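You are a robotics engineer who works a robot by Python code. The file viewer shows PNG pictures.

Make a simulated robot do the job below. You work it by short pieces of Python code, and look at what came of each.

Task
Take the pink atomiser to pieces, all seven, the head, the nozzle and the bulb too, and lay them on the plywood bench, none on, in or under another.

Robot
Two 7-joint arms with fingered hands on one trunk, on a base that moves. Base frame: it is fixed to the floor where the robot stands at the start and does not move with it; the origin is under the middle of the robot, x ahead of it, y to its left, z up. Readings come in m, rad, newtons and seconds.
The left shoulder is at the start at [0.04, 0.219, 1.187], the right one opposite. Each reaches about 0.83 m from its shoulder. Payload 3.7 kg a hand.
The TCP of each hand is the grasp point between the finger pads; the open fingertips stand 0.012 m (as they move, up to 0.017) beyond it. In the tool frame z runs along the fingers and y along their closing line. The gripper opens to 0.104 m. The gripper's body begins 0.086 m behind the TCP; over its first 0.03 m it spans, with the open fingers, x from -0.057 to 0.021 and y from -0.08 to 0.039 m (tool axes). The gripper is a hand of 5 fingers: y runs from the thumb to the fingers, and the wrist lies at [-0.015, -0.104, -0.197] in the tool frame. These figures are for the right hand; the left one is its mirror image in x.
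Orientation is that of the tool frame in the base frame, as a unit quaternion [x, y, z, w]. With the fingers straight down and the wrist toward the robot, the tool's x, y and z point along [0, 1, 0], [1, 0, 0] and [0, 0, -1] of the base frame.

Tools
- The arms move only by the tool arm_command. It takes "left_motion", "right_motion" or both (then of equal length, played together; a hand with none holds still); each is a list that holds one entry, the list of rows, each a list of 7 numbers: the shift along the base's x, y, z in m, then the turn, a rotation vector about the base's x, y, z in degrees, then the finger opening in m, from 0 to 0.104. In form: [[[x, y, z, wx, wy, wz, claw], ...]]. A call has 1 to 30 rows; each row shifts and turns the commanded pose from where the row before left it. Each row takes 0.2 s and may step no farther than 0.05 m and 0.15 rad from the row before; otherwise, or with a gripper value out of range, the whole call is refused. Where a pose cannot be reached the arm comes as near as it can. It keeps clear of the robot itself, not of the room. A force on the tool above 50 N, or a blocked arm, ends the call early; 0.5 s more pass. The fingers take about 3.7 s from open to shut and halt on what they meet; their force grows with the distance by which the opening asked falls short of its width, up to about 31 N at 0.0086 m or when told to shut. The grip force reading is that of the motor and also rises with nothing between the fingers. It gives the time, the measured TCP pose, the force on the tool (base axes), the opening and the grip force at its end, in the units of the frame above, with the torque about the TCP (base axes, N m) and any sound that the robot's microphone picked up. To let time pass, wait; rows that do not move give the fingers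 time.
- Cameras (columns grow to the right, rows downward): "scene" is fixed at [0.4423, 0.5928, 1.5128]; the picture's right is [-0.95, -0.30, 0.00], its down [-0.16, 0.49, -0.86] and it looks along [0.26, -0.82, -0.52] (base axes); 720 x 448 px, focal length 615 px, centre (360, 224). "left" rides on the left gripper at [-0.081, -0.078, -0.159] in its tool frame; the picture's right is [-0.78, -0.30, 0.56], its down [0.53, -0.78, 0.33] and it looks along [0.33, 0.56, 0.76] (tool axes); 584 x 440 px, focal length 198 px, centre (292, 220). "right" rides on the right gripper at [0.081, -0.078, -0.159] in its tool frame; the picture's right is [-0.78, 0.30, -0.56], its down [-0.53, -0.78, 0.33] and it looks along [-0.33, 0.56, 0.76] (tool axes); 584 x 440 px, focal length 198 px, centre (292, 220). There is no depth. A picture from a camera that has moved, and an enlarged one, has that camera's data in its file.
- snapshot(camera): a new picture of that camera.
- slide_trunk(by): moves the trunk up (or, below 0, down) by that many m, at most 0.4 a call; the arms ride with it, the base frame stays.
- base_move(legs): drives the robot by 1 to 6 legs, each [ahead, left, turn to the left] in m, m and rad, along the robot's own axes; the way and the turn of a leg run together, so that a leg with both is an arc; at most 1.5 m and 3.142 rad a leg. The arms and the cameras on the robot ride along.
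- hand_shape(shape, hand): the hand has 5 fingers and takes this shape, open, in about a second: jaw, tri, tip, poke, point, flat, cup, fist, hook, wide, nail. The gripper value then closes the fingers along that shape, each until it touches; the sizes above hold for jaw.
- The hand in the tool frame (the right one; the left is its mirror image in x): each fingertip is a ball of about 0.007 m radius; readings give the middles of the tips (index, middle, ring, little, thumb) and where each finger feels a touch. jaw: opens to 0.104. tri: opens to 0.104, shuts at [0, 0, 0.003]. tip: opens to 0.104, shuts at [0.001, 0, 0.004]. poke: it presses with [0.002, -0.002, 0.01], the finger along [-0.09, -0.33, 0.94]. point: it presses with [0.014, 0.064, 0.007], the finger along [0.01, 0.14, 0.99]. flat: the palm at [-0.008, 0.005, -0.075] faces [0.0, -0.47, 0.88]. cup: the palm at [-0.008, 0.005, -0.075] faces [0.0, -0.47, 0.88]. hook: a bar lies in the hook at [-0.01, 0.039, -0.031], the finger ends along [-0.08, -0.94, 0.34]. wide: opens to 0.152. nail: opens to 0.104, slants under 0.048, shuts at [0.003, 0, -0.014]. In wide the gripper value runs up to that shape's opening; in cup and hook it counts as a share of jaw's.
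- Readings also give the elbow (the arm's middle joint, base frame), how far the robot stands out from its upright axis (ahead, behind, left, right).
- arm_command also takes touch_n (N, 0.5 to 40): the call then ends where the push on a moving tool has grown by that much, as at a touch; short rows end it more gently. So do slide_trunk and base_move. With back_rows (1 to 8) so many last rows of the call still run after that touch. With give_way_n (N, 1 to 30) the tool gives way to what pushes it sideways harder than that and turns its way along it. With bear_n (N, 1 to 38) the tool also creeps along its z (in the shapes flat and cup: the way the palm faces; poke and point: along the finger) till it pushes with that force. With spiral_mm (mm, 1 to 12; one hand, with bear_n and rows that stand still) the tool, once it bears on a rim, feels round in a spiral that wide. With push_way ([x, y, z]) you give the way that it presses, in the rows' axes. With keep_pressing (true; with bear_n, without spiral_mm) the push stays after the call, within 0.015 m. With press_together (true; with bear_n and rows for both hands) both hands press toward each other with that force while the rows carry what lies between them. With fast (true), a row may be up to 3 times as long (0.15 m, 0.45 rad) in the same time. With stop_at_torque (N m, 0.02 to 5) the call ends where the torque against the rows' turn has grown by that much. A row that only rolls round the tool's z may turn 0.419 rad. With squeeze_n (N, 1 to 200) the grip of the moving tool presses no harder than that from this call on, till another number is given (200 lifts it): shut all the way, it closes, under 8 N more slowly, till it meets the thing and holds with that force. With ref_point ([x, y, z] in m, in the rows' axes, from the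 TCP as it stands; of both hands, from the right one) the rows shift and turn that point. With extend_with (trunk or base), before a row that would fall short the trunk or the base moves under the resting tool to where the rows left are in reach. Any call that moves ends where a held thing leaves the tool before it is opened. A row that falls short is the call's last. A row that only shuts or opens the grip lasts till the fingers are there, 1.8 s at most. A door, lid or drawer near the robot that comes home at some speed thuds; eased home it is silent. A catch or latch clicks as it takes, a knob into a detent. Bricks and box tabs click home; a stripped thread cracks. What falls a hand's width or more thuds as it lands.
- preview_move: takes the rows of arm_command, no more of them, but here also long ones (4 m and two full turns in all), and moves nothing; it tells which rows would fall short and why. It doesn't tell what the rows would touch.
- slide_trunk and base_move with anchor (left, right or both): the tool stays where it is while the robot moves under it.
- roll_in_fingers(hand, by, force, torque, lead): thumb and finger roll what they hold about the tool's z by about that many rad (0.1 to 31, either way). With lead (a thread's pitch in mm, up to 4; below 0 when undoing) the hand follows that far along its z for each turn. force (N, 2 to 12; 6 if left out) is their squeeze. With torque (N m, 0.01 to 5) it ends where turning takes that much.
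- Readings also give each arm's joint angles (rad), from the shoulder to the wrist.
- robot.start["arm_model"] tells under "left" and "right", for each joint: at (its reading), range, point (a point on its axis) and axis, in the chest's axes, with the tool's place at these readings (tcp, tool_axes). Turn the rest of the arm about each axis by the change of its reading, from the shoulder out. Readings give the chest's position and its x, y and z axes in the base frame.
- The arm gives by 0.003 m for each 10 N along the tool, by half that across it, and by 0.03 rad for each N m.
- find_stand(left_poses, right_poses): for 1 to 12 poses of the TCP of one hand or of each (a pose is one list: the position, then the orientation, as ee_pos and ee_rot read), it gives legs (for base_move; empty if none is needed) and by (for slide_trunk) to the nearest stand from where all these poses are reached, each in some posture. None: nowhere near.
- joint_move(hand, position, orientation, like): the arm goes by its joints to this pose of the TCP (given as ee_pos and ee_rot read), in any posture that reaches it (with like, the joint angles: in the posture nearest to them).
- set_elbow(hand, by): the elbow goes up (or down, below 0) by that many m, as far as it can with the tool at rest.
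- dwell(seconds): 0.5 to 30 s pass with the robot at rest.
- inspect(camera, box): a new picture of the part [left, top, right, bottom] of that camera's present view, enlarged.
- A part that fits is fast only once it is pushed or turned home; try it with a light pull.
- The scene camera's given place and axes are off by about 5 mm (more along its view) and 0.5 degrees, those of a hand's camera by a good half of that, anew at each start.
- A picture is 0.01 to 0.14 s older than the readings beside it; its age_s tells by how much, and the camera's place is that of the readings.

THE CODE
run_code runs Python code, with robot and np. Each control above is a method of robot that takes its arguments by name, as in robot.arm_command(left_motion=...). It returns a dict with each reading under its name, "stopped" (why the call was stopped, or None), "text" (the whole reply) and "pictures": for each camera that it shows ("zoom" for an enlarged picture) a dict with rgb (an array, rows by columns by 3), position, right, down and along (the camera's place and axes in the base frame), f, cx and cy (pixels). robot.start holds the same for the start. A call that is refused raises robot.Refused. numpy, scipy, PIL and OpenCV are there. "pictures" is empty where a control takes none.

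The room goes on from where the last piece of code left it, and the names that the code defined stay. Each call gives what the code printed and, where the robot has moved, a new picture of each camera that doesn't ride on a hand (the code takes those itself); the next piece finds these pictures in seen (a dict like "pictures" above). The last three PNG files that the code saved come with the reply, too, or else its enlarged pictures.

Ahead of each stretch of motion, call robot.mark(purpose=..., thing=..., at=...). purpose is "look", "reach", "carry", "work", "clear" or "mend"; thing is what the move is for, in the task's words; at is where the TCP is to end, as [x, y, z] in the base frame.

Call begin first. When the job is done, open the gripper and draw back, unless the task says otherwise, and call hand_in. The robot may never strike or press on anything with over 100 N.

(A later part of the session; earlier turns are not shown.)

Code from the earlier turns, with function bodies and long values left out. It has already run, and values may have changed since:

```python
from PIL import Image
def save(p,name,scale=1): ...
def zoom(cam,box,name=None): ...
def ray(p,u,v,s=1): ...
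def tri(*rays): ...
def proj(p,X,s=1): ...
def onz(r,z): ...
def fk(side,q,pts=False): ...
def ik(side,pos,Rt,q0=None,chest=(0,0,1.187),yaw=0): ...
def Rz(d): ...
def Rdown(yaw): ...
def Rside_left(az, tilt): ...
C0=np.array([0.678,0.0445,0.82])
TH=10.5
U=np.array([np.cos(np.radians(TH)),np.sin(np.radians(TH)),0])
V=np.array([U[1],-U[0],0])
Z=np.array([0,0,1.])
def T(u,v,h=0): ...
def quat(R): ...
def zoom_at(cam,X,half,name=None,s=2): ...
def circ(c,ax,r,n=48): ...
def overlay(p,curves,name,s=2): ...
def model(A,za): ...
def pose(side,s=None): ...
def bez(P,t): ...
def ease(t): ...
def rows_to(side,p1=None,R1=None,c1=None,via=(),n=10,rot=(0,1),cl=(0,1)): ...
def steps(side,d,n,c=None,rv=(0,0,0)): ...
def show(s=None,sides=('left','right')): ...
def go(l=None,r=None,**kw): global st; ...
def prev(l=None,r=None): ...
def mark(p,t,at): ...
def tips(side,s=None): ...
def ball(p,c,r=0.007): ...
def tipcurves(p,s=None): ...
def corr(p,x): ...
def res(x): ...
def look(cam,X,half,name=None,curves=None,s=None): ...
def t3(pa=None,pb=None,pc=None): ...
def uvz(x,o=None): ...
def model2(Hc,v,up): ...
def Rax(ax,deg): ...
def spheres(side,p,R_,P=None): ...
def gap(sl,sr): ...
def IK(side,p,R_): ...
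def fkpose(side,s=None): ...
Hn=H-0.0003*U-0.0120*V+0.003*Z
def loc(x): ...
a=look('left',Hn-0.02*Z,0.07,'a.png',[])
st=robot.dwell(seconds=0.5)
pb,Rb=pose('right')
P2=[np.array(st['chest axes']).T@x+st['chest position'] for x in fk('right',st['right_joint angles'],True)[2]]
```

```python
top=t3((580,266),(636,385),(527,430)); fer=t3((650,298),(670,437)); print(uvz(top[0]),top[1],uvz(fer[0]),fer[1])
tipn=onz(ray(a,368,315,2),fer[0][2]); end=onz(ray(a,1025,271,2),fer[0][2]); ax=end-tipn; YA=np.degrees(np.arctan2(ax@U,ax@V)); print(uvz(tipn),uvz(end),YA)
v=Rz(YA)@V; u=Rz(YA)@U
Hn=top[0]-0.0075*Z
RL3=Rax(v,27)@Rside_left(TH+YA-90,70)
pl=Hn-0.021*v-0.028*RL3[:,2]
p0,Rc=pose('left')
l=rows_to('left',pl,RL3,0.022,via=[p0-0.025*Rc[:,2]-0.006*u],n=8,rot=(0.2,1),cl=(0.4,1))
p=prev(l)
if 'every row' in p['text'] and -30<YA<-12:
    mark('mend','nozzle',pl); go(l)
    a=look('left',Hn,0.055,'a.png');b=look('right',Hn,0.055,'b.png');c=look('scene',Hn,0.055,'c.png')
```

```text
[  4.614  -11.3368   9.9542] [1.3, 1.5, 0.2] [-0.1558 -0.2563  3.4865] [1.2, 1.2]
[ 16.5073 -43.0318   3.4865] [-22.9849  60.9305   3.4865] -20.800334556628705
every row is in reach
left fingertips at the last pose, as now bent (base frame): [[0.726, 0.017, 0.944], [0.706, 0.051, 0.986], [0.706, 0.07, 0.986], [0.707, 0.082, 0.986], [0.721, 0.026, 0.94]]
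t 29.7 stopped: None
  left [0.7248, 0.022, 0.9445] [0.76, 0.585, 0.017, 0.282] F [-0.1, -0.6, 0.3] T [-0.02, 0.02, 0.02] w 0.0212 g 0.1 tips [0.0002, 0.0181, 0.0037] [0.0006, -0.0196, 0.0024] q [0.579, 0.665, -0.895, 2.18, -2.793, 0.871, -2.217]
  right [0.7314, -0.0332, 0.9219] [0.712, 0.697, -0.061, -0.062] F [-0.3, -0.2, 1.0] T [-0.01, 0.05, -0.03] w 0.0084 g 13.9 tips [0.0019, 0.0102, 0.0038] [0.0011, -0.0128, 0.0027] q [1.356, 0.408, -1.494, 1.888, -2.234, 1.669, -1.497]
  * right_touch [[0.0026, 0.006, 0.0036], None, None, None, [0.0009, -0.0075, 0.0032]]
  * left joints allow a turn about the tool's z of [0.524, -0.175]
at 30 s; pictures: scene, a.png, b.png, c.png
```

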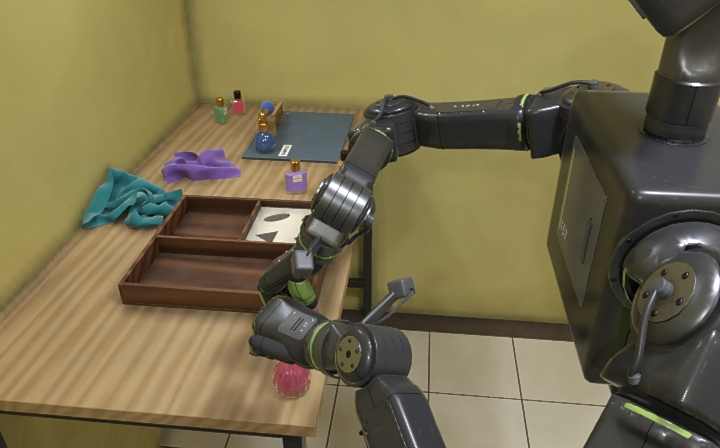

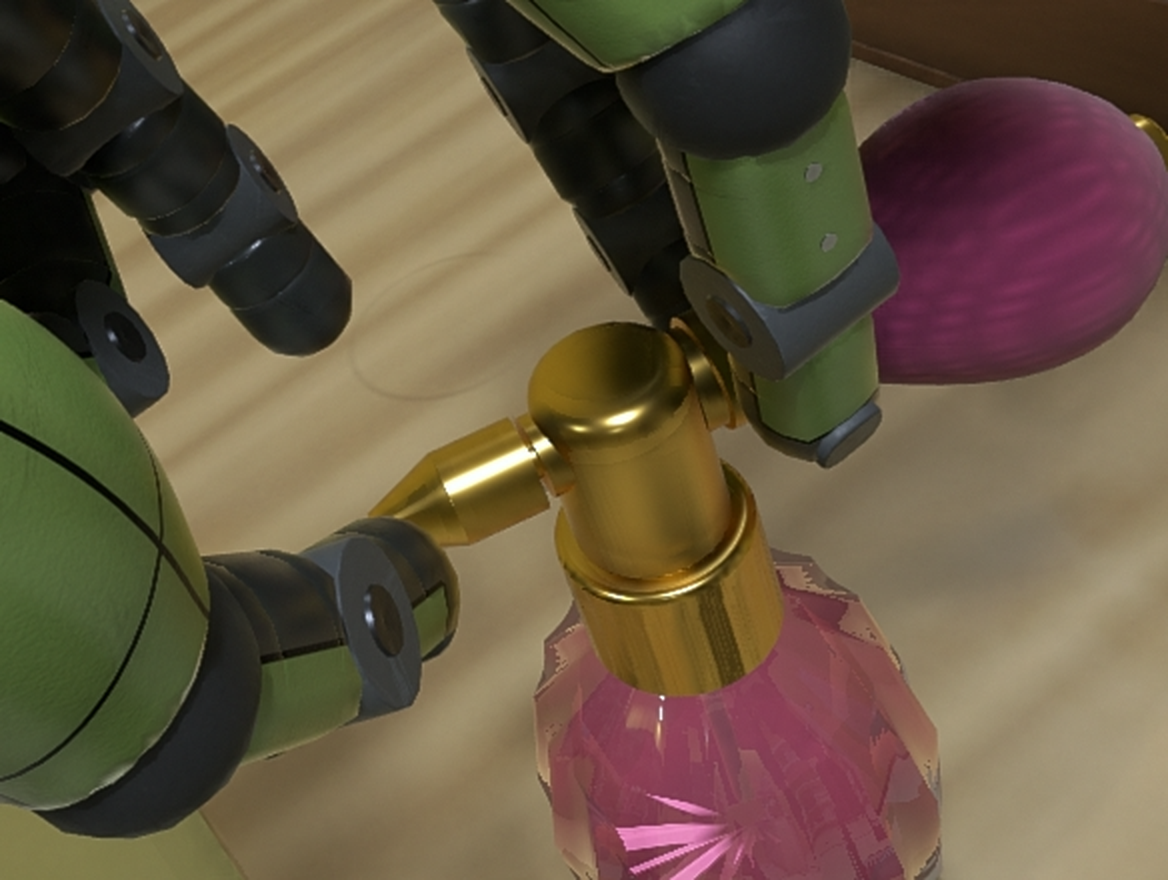

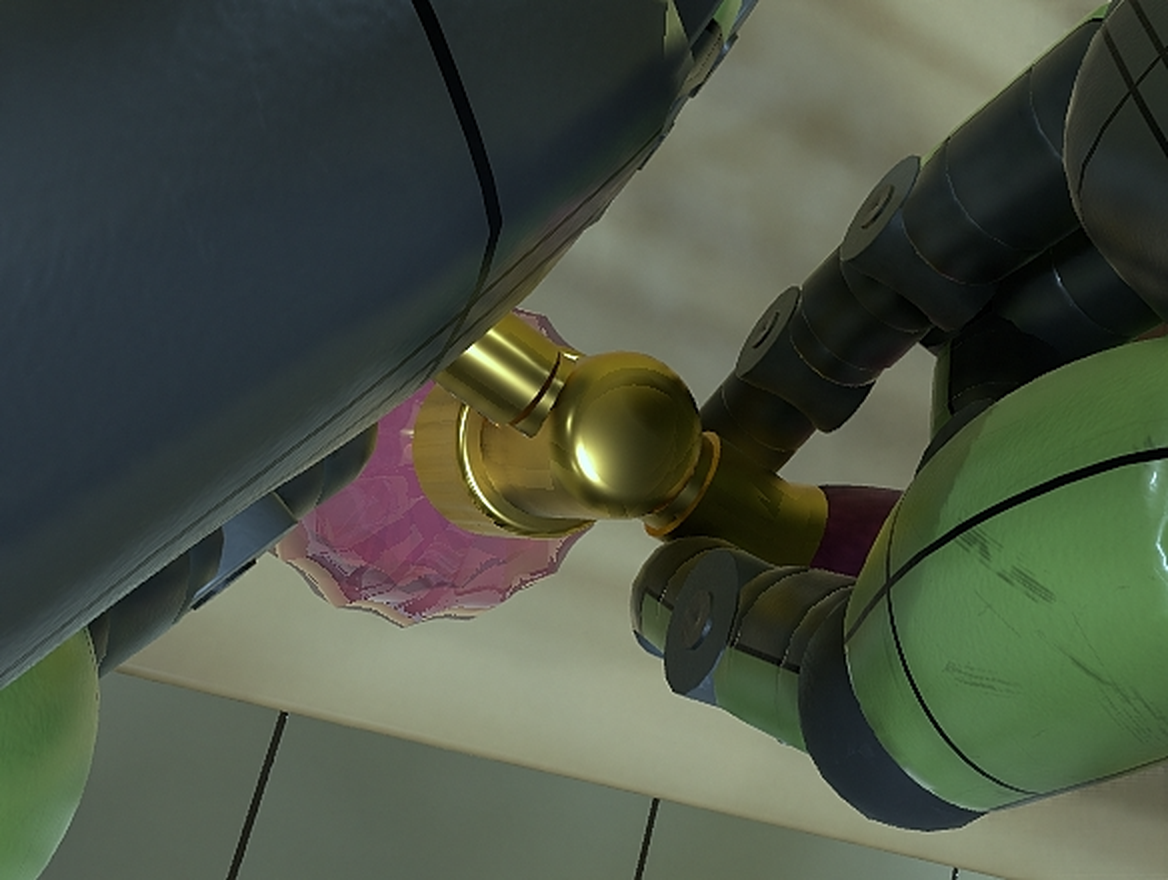

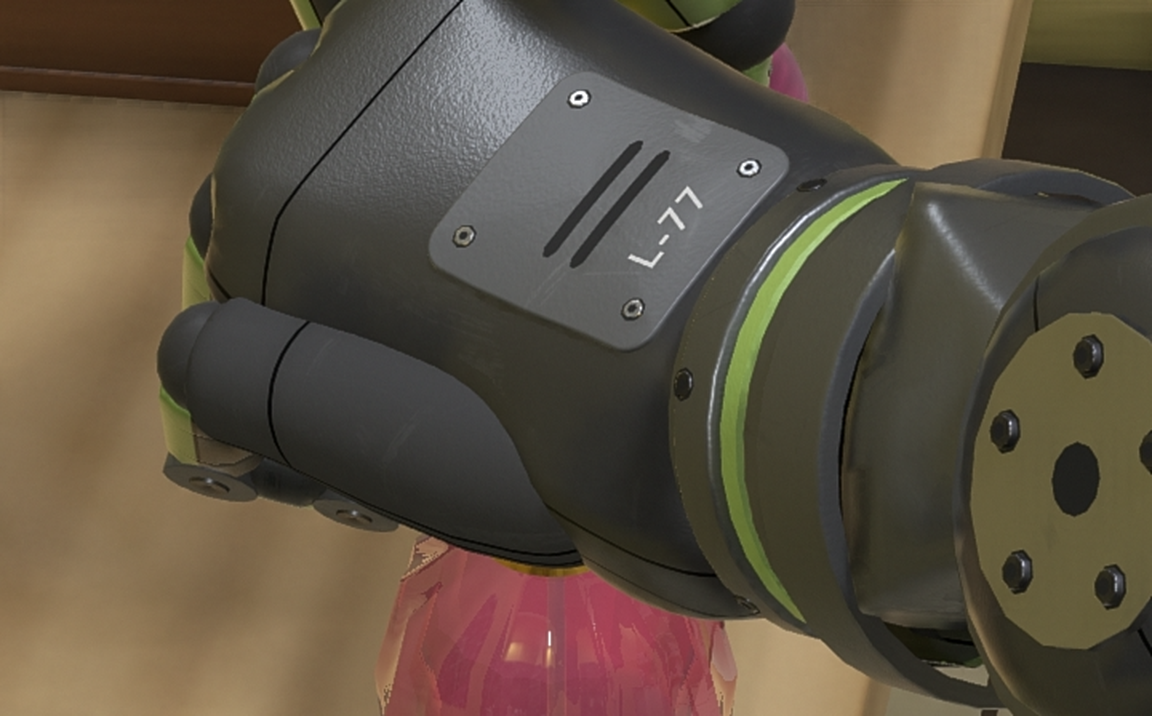

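```python
Q=dict(nb=t3((531,463),(535,383)),top=t3((603,371),(630,432)),fer=t3((707,373),(684,484)),cb=t3((688,628),(487,447)))
for k,(x,e) in Q.items(): print(k,loc(x),x,e)
for zz in (0.919,0.921,0.923):
    print(zz,loc(onz(ray(a,451,497,2),zz)),loc(onz(ray(a,531,463,2),zz)),loc(onz(ray(a,707,373,2),zz)),loc(onz(ray(b,535,383,2),zz)),loc(onz(ray(b,684,484,2),zz)))
print('R mid',loc((tips('right')[0]+tips('right')[4])/2))
z=look('left',Hn,0.02)
im=Image.fromarray(z['rgb']); cc=proj(z,Hn-0.003*v); im.crop((cc[0]-140,cc[1]-100,cc[0]+140,cc[1]+100)).resize((1120,800),Image.LANCZOS).save('a.png')
```

```text
nb [-4.2 -8.4  0.4] [ 0.7286 -0.0003  0.9216] [0.2, 0.2]
top [-3.8  3.3  8.9] [ 0.7269 -0.0118  0.9301] [1.0, 1.0]
fer [-1.2 15.6  0.2] [ 0.7272 -0.0245  0.9214] [0.7, 0.7]
cb [ -1.8   1.8 -40.5] [ 0.7292 -0.0107  0.8808] [0.8, 0.8]
0.919 [ -1.4 -19.2  -2.3] [-1.2 -8.3 -2.3] [ 2.  16.6 -2.3] [-3.3 -8.  -2.3] [-0.6 15.9 -2.3]
0.921 [ -3.6 -19.   -0.3] [-3.4 -8.2 -0.3] [-0.3 16.3 -0.3] [-4.  -8.4 -0.3] [-1.3 15.1 -0.3]
0.923 [ -5.8 -18.9   1.7] [-5.5 -8.2  1.7] [-2.5 16.   1.7] [-4.7 -8.9  1.7] [-2.1 14.4  1.7]
R mid [ 2.4 22.3 -2.3]
at 30 s; pictures: a.png
```

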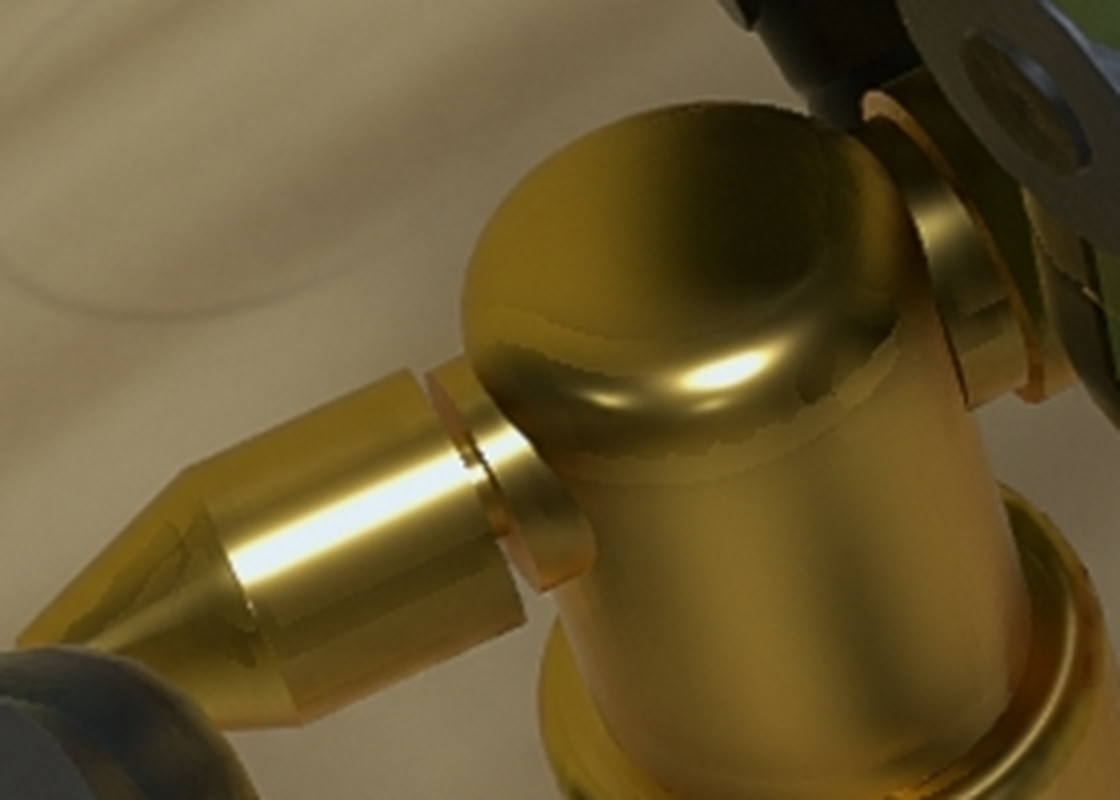

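```python
Np=(onz(ray(a,451,497,2),0.9202)+onz(ray(a,531,463,2),0.9202))/2
YA=-17; v=Rz(YA)@V; u=Rz(YA)@U; Hn=Np+0.018*v
RL3=Rax(v,25)@Rside_left(TH+YA-1-90,69)
pl=Np+0.0003*v-RL3@np.array([0,-0.0012,0.0037])
print(gap(spheres('left',pl,RL3),spheres('right',*pose('right'))))
l=rows_to('left',pl,RL3,0.022,n=5)
p=prev(l)
if 'every row' in p['text']:
    mark('reach','nozzle',pl); go(l); print(loc(pose('left')[0]),loc(pl))
    a=look('left',Hn,0.04,'a.png');b=look('right',Hn,0.055,'b.png')
```

```text
(0.027, (5, 4))
every row is in reach
left fingertips at the last pose, as now bent (base frame): [[0.749, 0.002, 0.929], [0.714, 0.032, 0.96], [0.713, 0.051, 0.96], [0.712, 0.064, 0.962], [0.715, 0.008, 0.913]]
t 31.0 stopped: None
  left [0.732, 0.0067, 0.925] [0.749, 0.6, 0.01, 0.28] F [0.6, 0.6, -0.7] T [0.02, 0.04, -0.01] w 0.0223 g 0.2 tips [0.0002, 0.0181, 0.0037] [-0.0009, -0.0193, 0.0033] q [0.503, 0.557, -0.857, 2.131, -2.862, 0.909, -2.251]
  right [0.7313, -0.0334, 0.9219] [0.712, 0.697, -0.061, -0.062] F [0.6, 0.8, -0.2] T [0.02, -0.02, -0.02] w 0.009 g 14.2 tips [0.0019, 0.0102, 0.0038] [0.0021, -0.0123, 0.0021] q [1.358, 0.408, -1.494, 1.888, -2.234, 1.669, -1.497]
  * right_touch [[0.0017, 0.0058, 0.0043], None, None, None, [0.0015, -0.0091, 0.0024]]
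  * left joints allow a turn about the tool's z of [0.698, 0.0]
[  0.6 -20.1   4.8] [ -0.4 -19.    3.6]
at 31 s; pictures: scene, a.png, b.png
```

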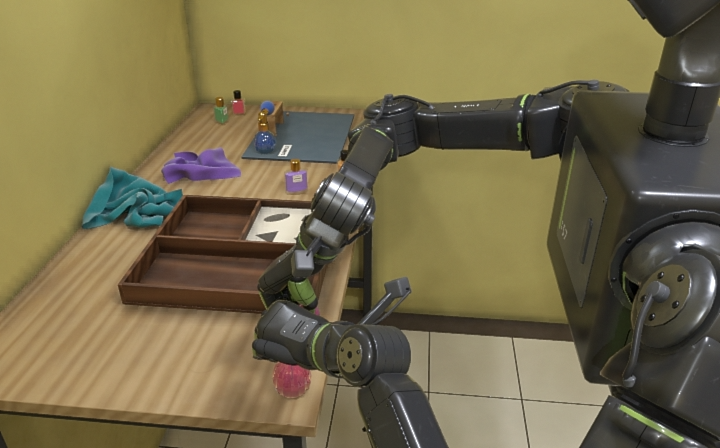

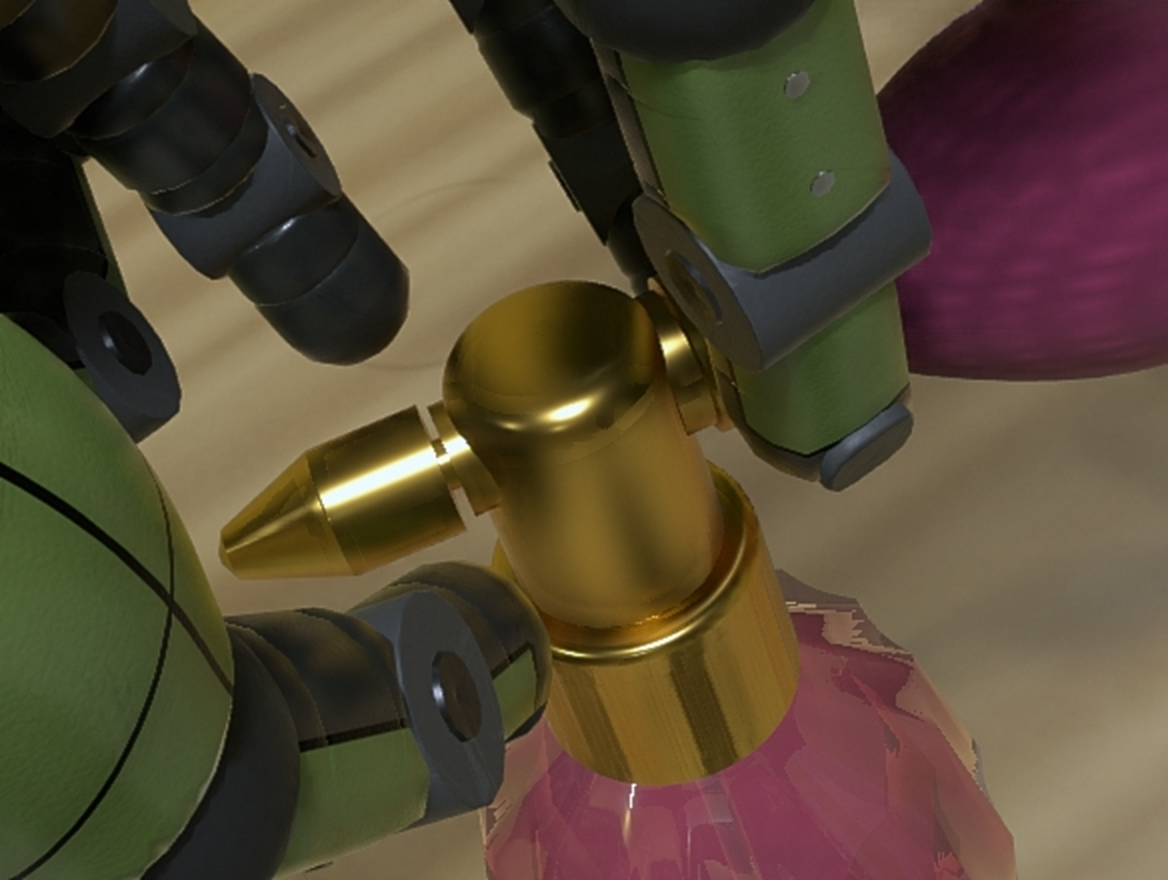

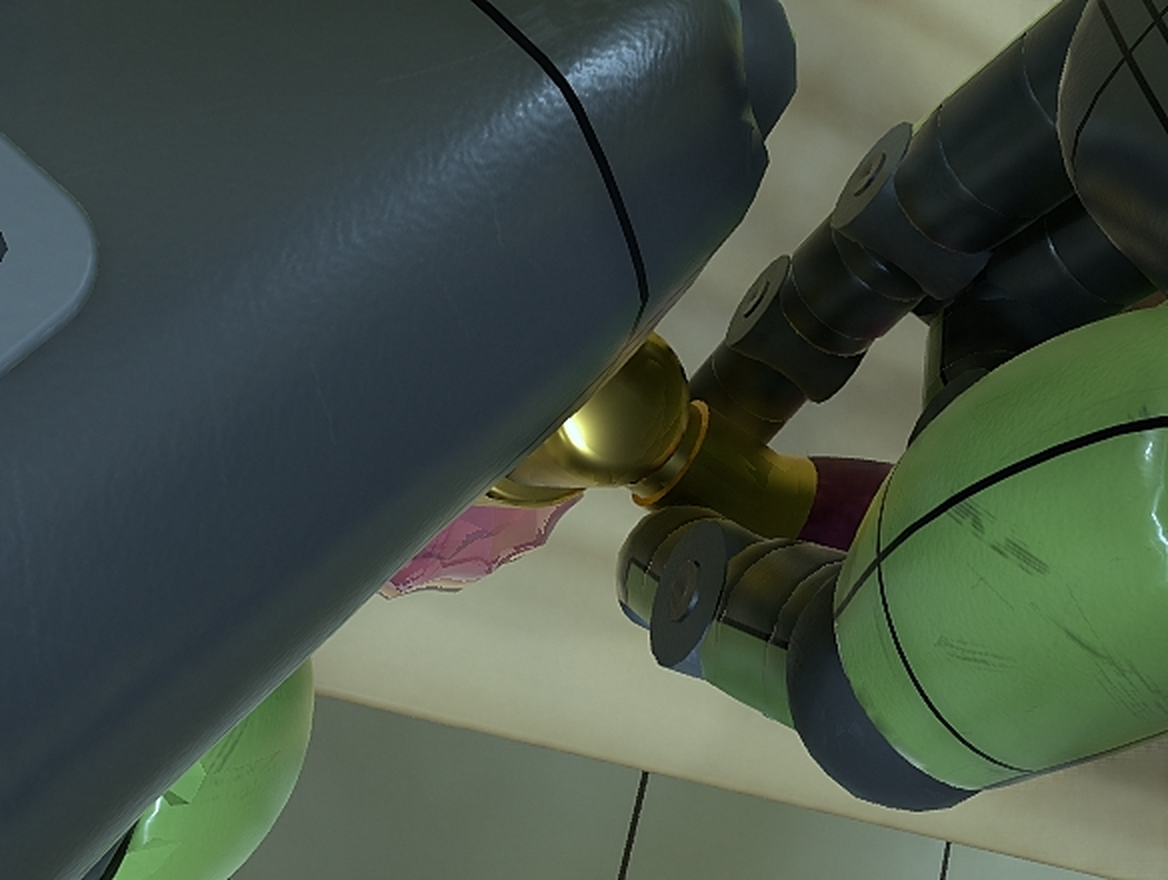

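```python
mark('reach','nozzle',pl)
go(l=steps('left',-0.003*Z-0.0003*v,2,0.02)+steps('left',[0,0,0],3,0.0),squeeze_n=9)
print(loc(pose('left')[0]))
a=look('left',Hn,0.04,'a.png')
```

```text
t 33.6 stopped: None
  left [0.7333, 0.0062, 0.9212] [0.749, 0.6, 0.01, 0.28] F [0.7, 0.3, -0.4] T [-0.01, -0.01, 0.01] w 0.0068 g 8.4 tips [-0.0011, 0.0081, 0.0039] [-0.0001, -0.0134, 0.003] q [0.485, 0.543, -0.843, 2.119, -2.864, 0.904, -2.274]
  right [0.7314, -0.0333, 0.9218] [0.712, 0.697, -0.061, -0.062] F [0.4, 0.2, 0.8] T [-0.02, 0.03, -0.01] w 0.009 g 13.3 tips [0.0019, 0.0102, 0.0038] [0.0017, -0.0142, 0.0018] q [1.356, 0.408, -1.494, 1.888, -2.236, 1.669, -1.497]
  * left_mean force [-0.29, 0.15, 0.03]
  * left_touch [[-0.0009, 0.0046, 0.0044], None, None, None, [-0.0001, -0.0083, 0.0026]]
  * right_mean force [-0.15, 0.16, -0.04]
  * right_touch [[0.002, 0.0062, 0.0025], None, None, None, [0.0007, -0.009, 0.0032]]
  * left joints allow a turn about the tool's z of [0.698, 0.0]
[  2.  -19.8   1. ]
at 34 s; pictures: scene, a.png
```

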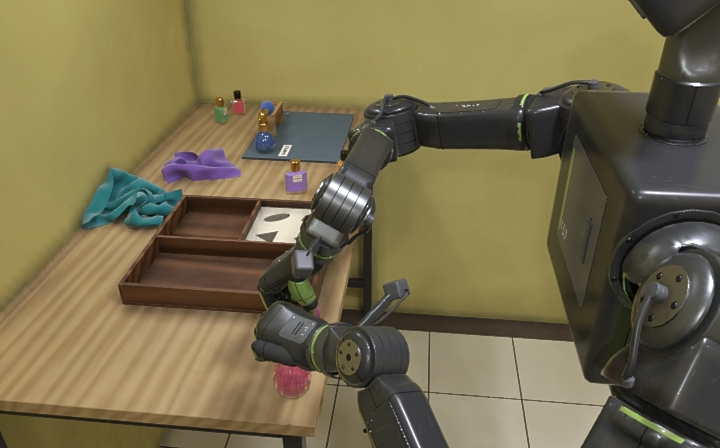

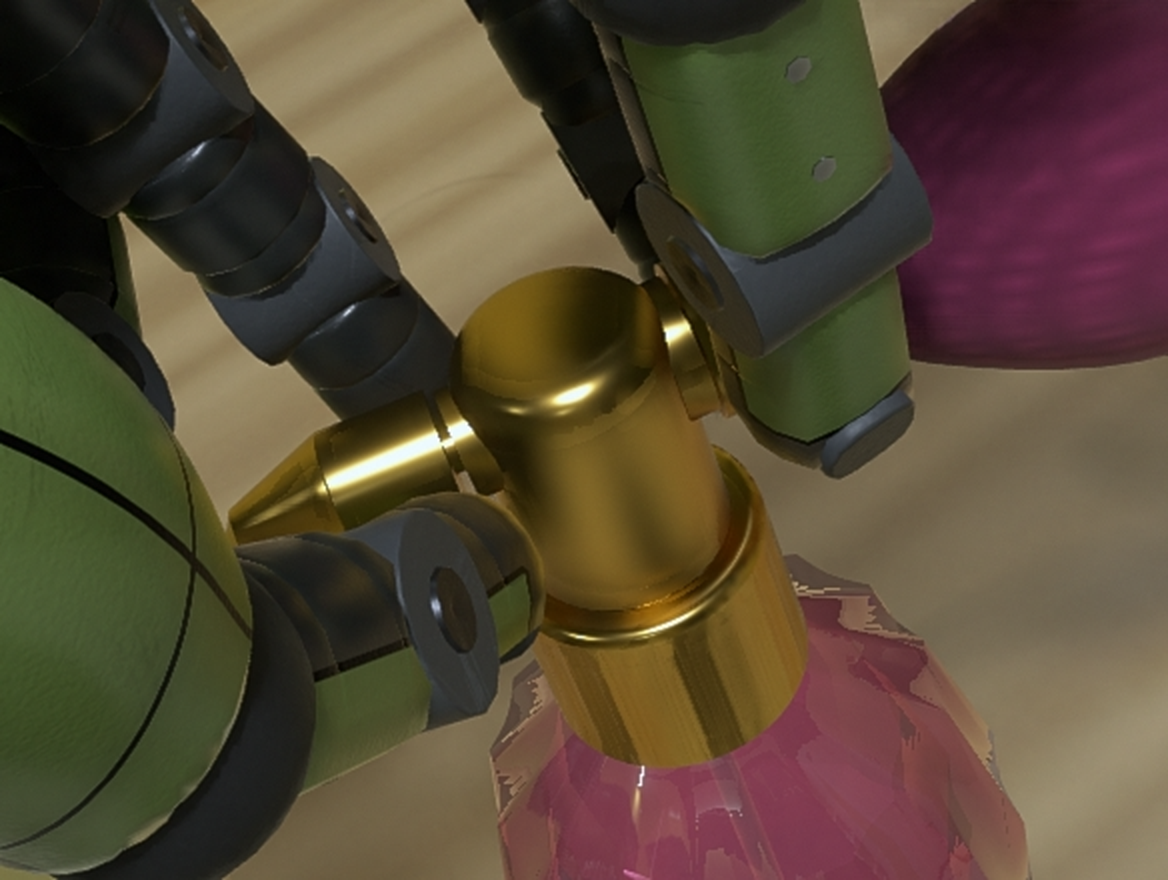

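```python
mark('work','nozzle',pose('left')[0]-0.004*v)
go(l=steps('left',-0.004*v,5)+steps('left',[0,0,0],2),squeeze_n=10)
print(np.array(st['left_ft_force'])@v,np.array(st['right_ft_force'])@v,loc(pose('left')[0]))
a=look('left',Hn,0.04,'a.png')
```

```text
t 35.1 stopped: None
  left [0.7319, 0.0085, 0.9217] [0.749, 0.6, 0.009, 0.28] F [-0.4, -2.4, 1.5] T [-0.03, -0.02, 0.0] w 0.0051 g 9.9 tips [-0.0011, 0.0081, 0.0039] [-0.0004, -0.0137, 0.0032] q [0.482, 0.553, -0.841, 2.121, -2.857, 0.894, -2.274]
  right [0.7307, -0.0319, 0.9231] [0.712, 0.697, -0.061, -0.062] F [0.1, 2.4, 0.1] T [0.04, 0.01, 0.01] w 0.009 g 13.4 tips [0.0019, 0.0102, 0.0038] [0.0025, -0.0133, 0.0033] q [1.356, 0.407, -1.494, 1.887, -2.234, 1.667, -1.497]
  * left_mean force [-0.05, -3.29, 1.51]
  * left_touch [[-0.0011, 0.0043, 0.0043], None, None, None, [0.0001, -0.0071, 0.0026]]
  * right_mean force [-0.19, 2.93, -0.53]
  * right_touch [[0.0023, 0.0061, 0.0022], None, None, None, [0.0014, -0.0095, 0.0026]]
  * left joints allow a turn about the tool's z of [0.698, 0.0]
2.429853739130973 -2.395892775000601 [  0.3 -21.9   1.5]
at 35 s; pictures: scene, a.png
```

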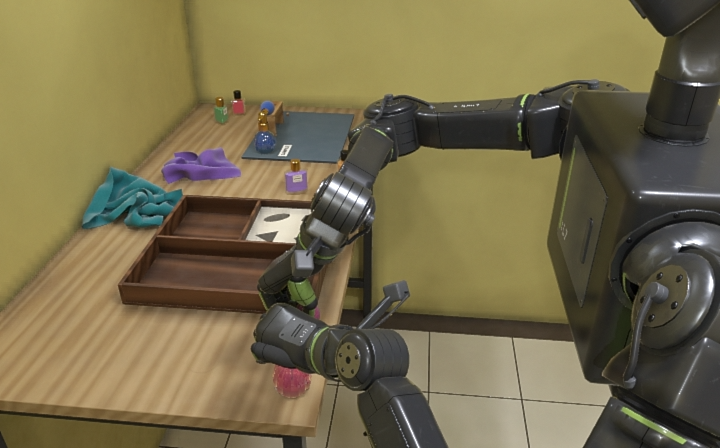

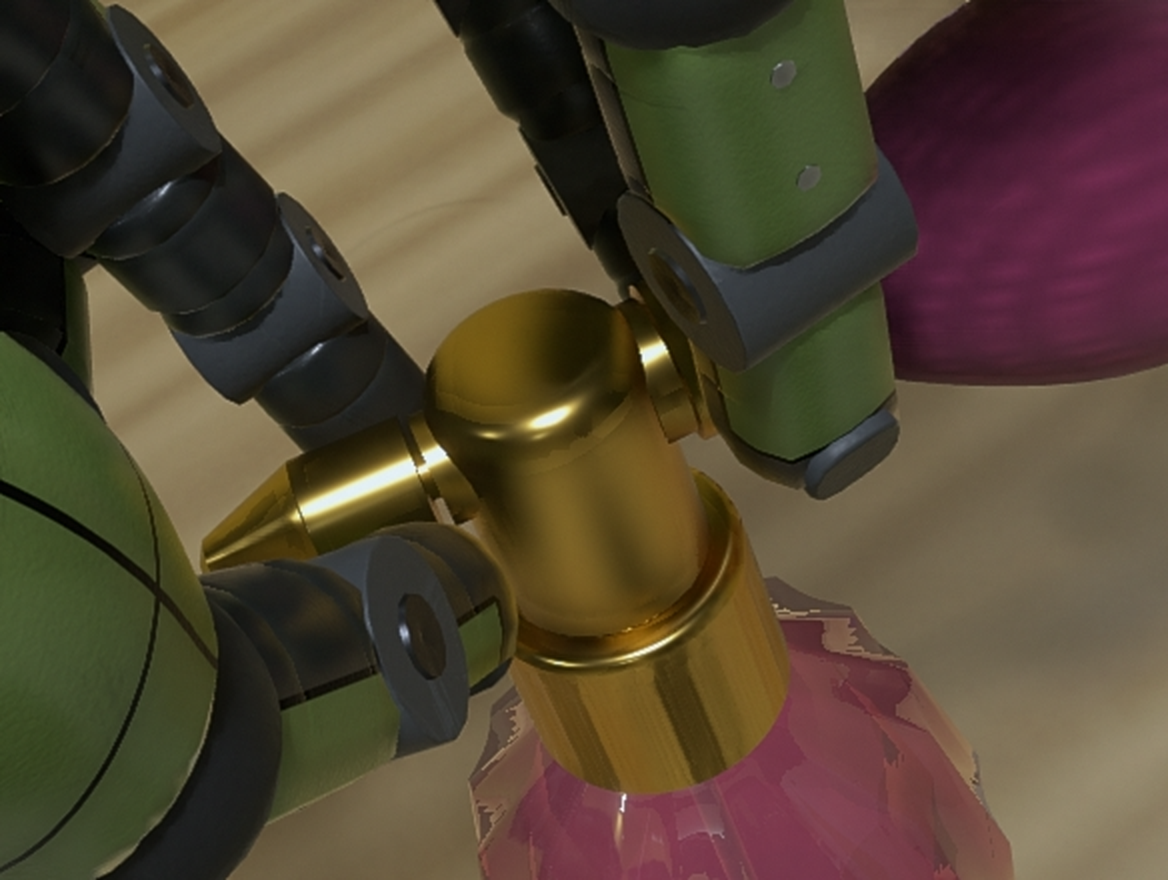

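```python
mark('work','nozzle',pose('left')[0]-0.0035*v)
go(l=steps('left',-0.0035*v-0.0003*Z,4)+steps('left',[0,0,0],2))
print(np.array(st['left_ft_force'])@v,np.array(st['right_ft_force'])@v,loc(pose('left')[0]))
a=look('left',Hn,0.04,'a.png');b=look('right',Hn,0.04,'b.png')
```

```text
t 36.5 stopped: None
  left [0.7321, 0.0113, 0.9203] [0.749, 0.6, 0.009, 0.28] F [0.3, -5.8, 2.3] T [-0.02, -0.02, 0.01] w 0.0049 g 10.0 tips [-0.0007, 0.009, 0.0039] [-0.0026, -0.0118, 0.0034] q [0.482, 0.562, -0.84, 2.121, -2.85, 0.883, -2.276]
  right [0.7296, -0.0304, 0.9223] [0.711, 0.698, -0.06, -0.062] F [-0.4, 6.6, 0.3] T [0.01, -0.03, 0.02] w 0.0089 g 13.4 tips [0.0009, 0.0098, 0.0047] [0.0025, -0.0133, 0.0033] q [1.356, 0.405, -1.492, 1.887, -2.236, 1.665, -1.497]
  * left_mean force [0.29, -5.28, 2.07]
  * left_touch [[-0.0011, 0.0039, 0.0041], None, None, None, [-0.0015, -0.0075, 0.0022]]
  * right_mean force [-0.01, 5.33, -0.21]
  * right_touch [[0.0008, 0.0061, 0.003], None, None, None, [0.0011, -0.0087, 0.0032]]
  * left joints allow a turn about the tool's z of [0.698, 0.0]
5.728755798793836 -6.512292961958315 [  0.2 -24.7   0.1]
at 37 s; pictures: scene, a.png, b.png
```

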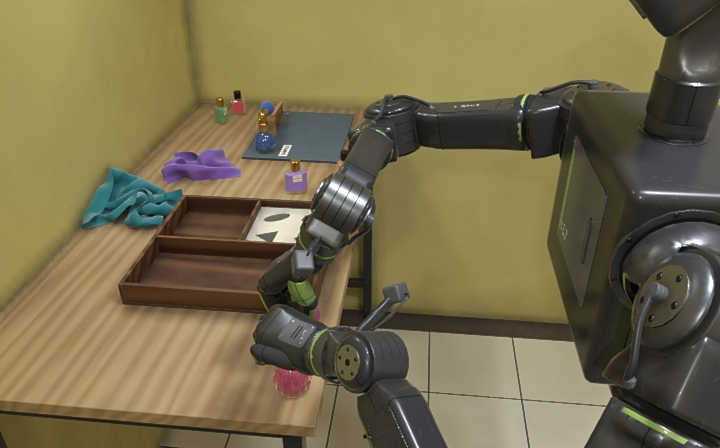

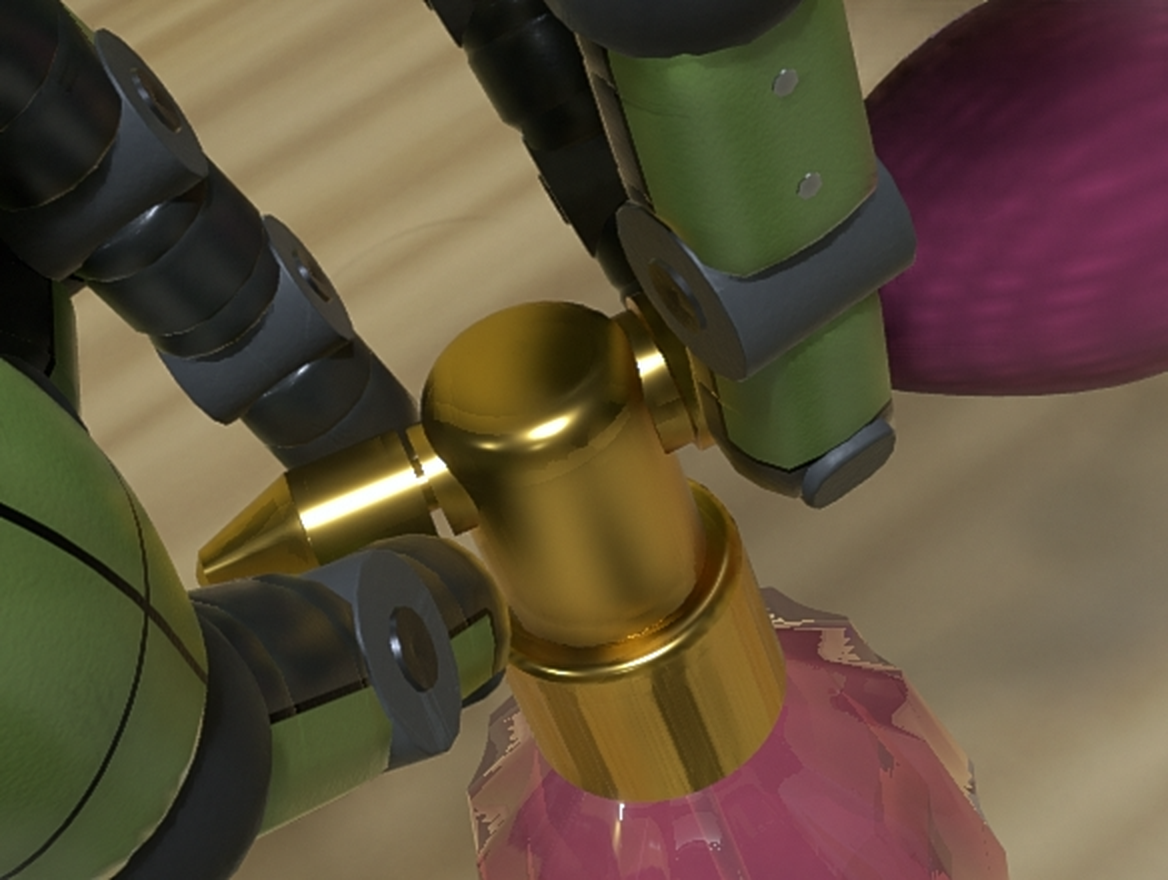

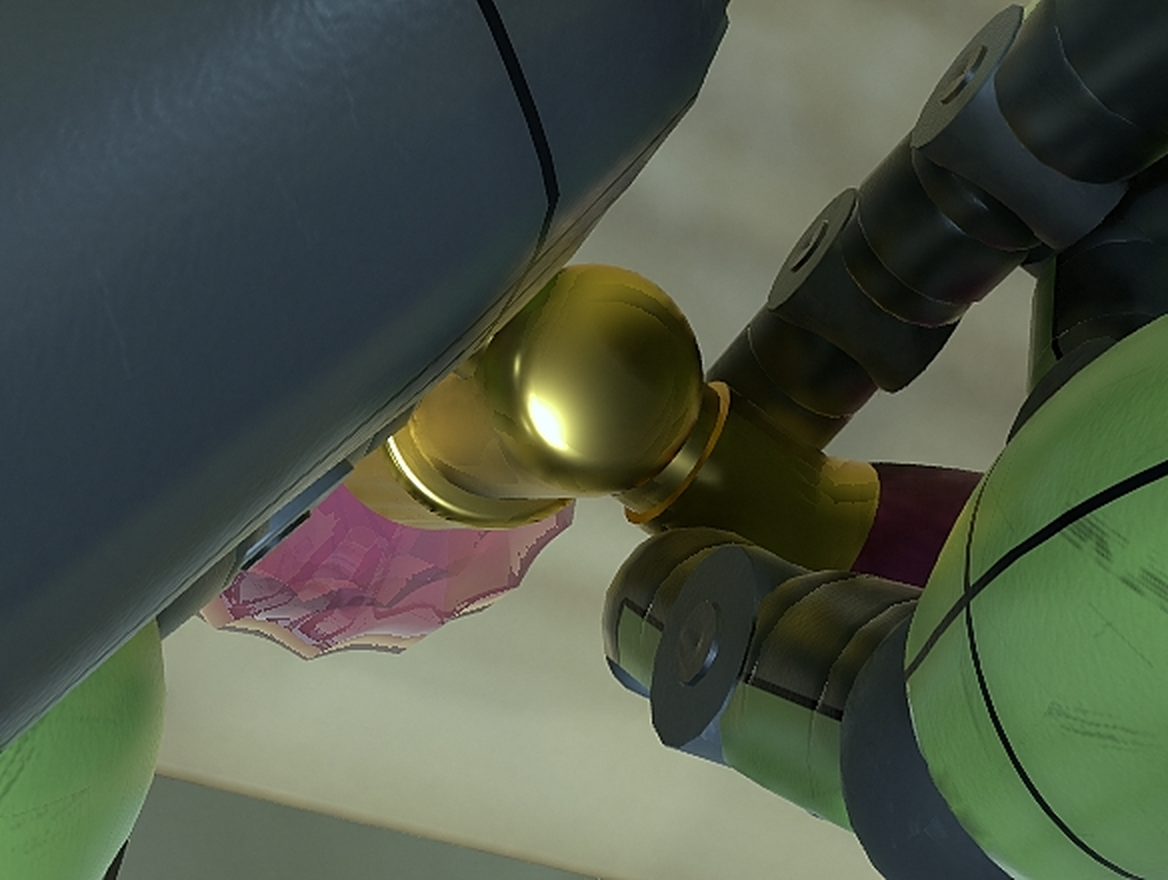

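```python
mark('work','bulb',pose('right')[0]+0.004*v)
go(l=steps('left',0.0005*Z,6)+steps('left',[0,0,0],2),r=steps('right',[0,0,0],2)+steps('right',0.004*v,4)+steps('right',[0,0,0],2),squeeze_n=14)
print(np.array(st['left_ft_force'])@v,np.array(st['right_ft_force'])@v,loc(pose('left')[0]))
a=look('left',Hn,0.04,'a.png');b=look('right',Hn,0.04,'b.png')
```

```text
t 38.5 stopped: None
  left [0.7316, 0.0122, 0.9207] [0.748, 0.603, 0.01, 0.277] F [0.6, -0.3, 0.0] T [-0.02, 0.0, -0.02] w 0.0058 g 13.8 tips [-0.0045, 0.0081, 0.0043] [0.0018, -0.0108, 0.0025] q [0.483, 0.564, -0.836, 2.126, -2.852, 0.901, -2.272]
  right [0.7299, -0.0375, 0.9215] [0.712, 0.697, -0.061, -0.061] F [0.4, 0.9, 0.2] T [0.0, 0.03, 0.01] w 0.0089 g 11.7 tips [0.0009, 0.0098, 0.0047] [-0.0023, -0.0138, 0.0018] q [1.356, 0.424, -1.494, 1.902, -2.236, 1.667, -1.497]
  * left_mean force [0.21, -0.16, 0.04]
  * left_touch [[-0.0035, 0.0041, 0.0041], None, None, None, [0.0013, -0.0059, 0.0029]]
  * right_mean force [-0.15, 0.48, 0.25]
  * right_touch [[-0.0001, 0.0055, 0.0028], None, None, None, [-0.0017, -0.0089, 0.0027]]
  * left joints allow a turn about the tool's z of [0.698, 0.0]
  * right joints allow a turn about the tool's z of [5.061, -1.222]
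  * heard pop
0.2301496284422322 -0.9394959556160916 [ -0.4 -25.6   0.5]
at 39 s; pictures: scene, a.png, b.png
```

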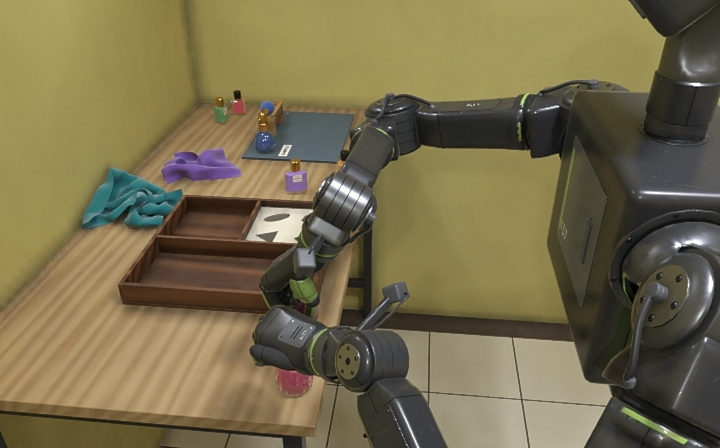

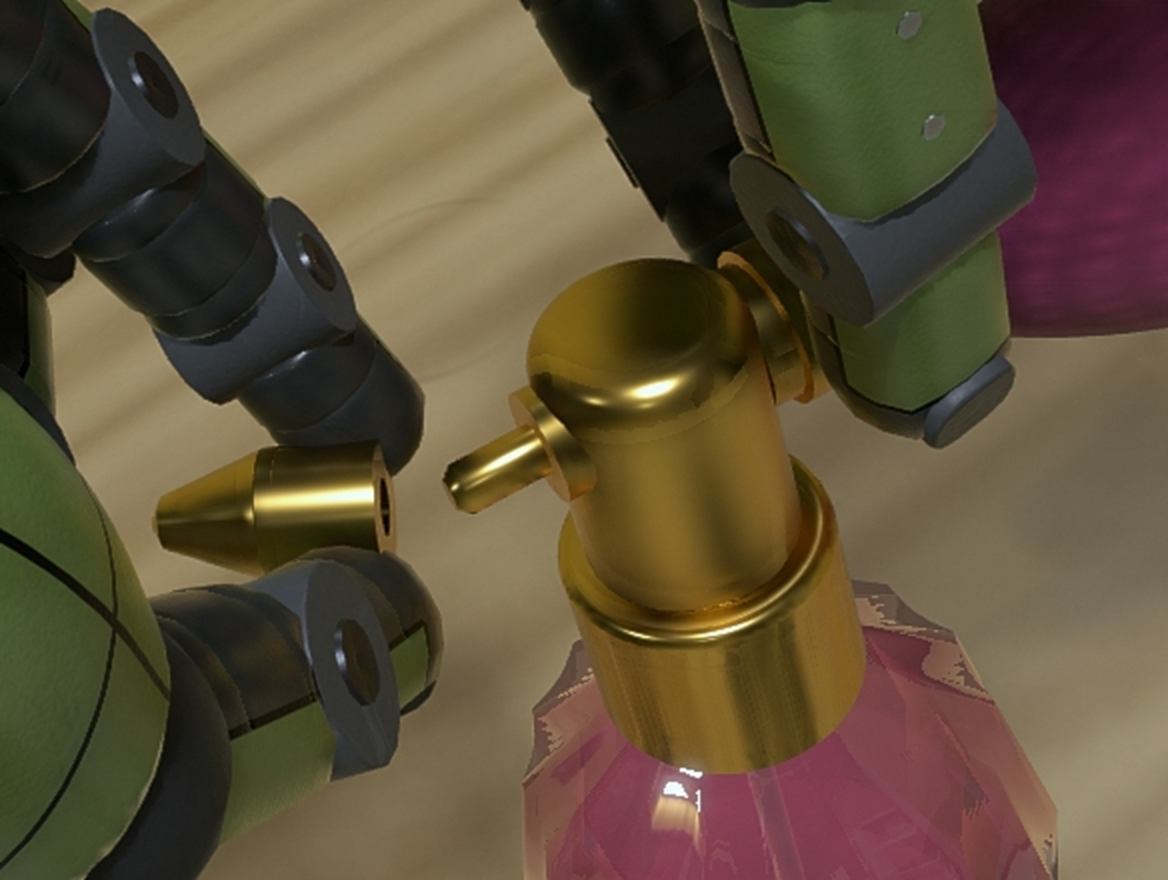

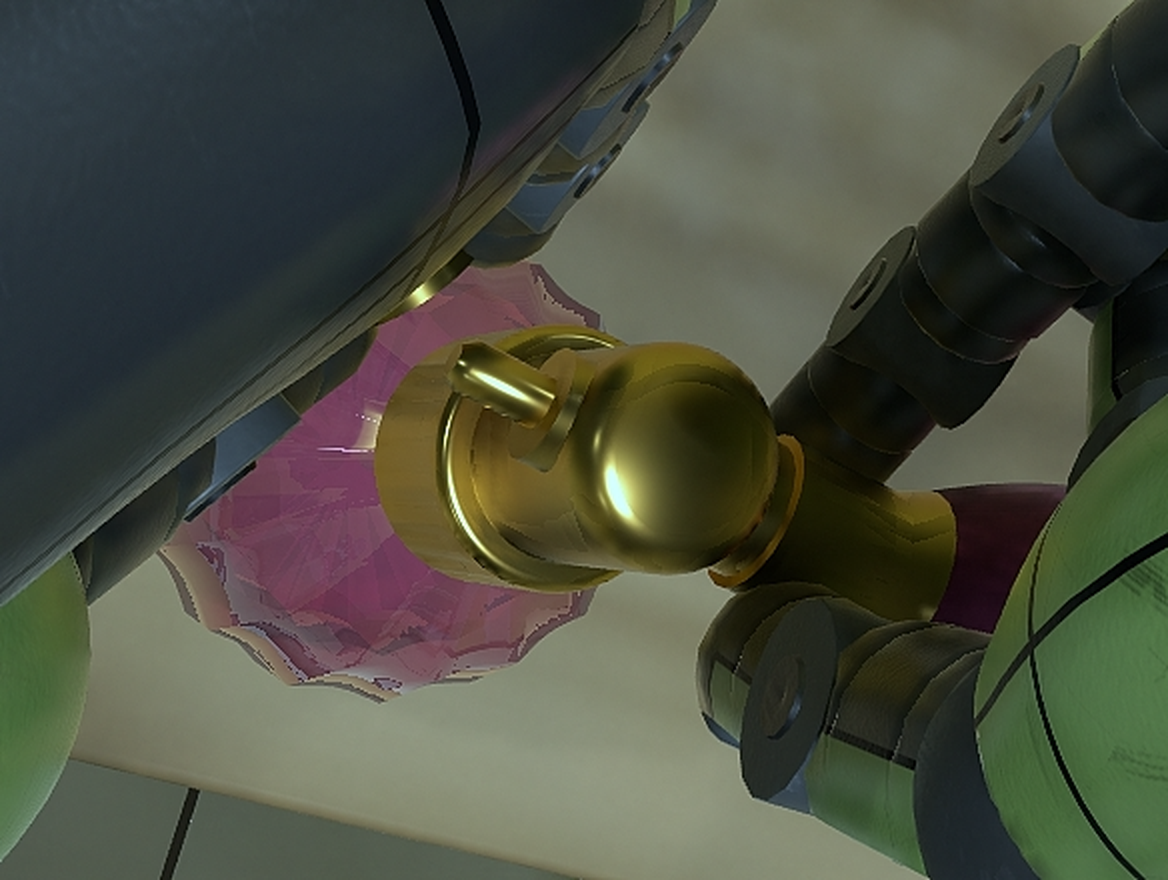

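```python
p0,Rc=pose('left')
r1=ray(a,160,521,2)[1]; r2=ray(a,383,506,2)[1]
n=np.cross(r1,r2); n/=np.linalg.norm(n); e=np.cross(n,r2); e*=np.sign(e@(r2-r1))
ax1=e*np.cos(np.radians(12))-r2*np.sin(np.radians(12))
dt=tips('left')[0]-tips('left')[4]; dt/=np.linalg.norm(dt)
print('axis tool',Rc.T@ax1,'dot tips',ax1@dt,'v in tool',Rc.T@v)
# head and bottle
for nm,(pa_,pb_) in dict(top=((640,325),(672,456)),sp=((456,491),(462,366)),cb=((733,677),(483,463))).items(): x,er=t3(pa_,pb_); print(nm,x,uvz(x,C0).round(1),er)
c=look('scene',Hn-0.05*Z,0.06,'c.png'); a2=look('left',Hn-0.04*Z,0.07,'a.png'); b2=look('right',Hn-0.04*Z,0.07,'b.png')
```

```text
axis tool [-0.8844 -0.3329  0.3272] dot tips -0.006570061797287629 v in tool [-0.9327  0.017   0.3603]
top [ 0.7235 -0.0187  0.9301] [ 33.3  70.4 110.1] [1.2, 1.2]
sp [0.7227 0.0011 0.9241] [ 36.   50.8 104.1] [0.2, 0.2]
cb [ 0.7262 -0.0167  0.8825] [36.2 69.  62.5] [0.5, 0.5]
at 39 s; pictures: c.png, a.png, b.png
```

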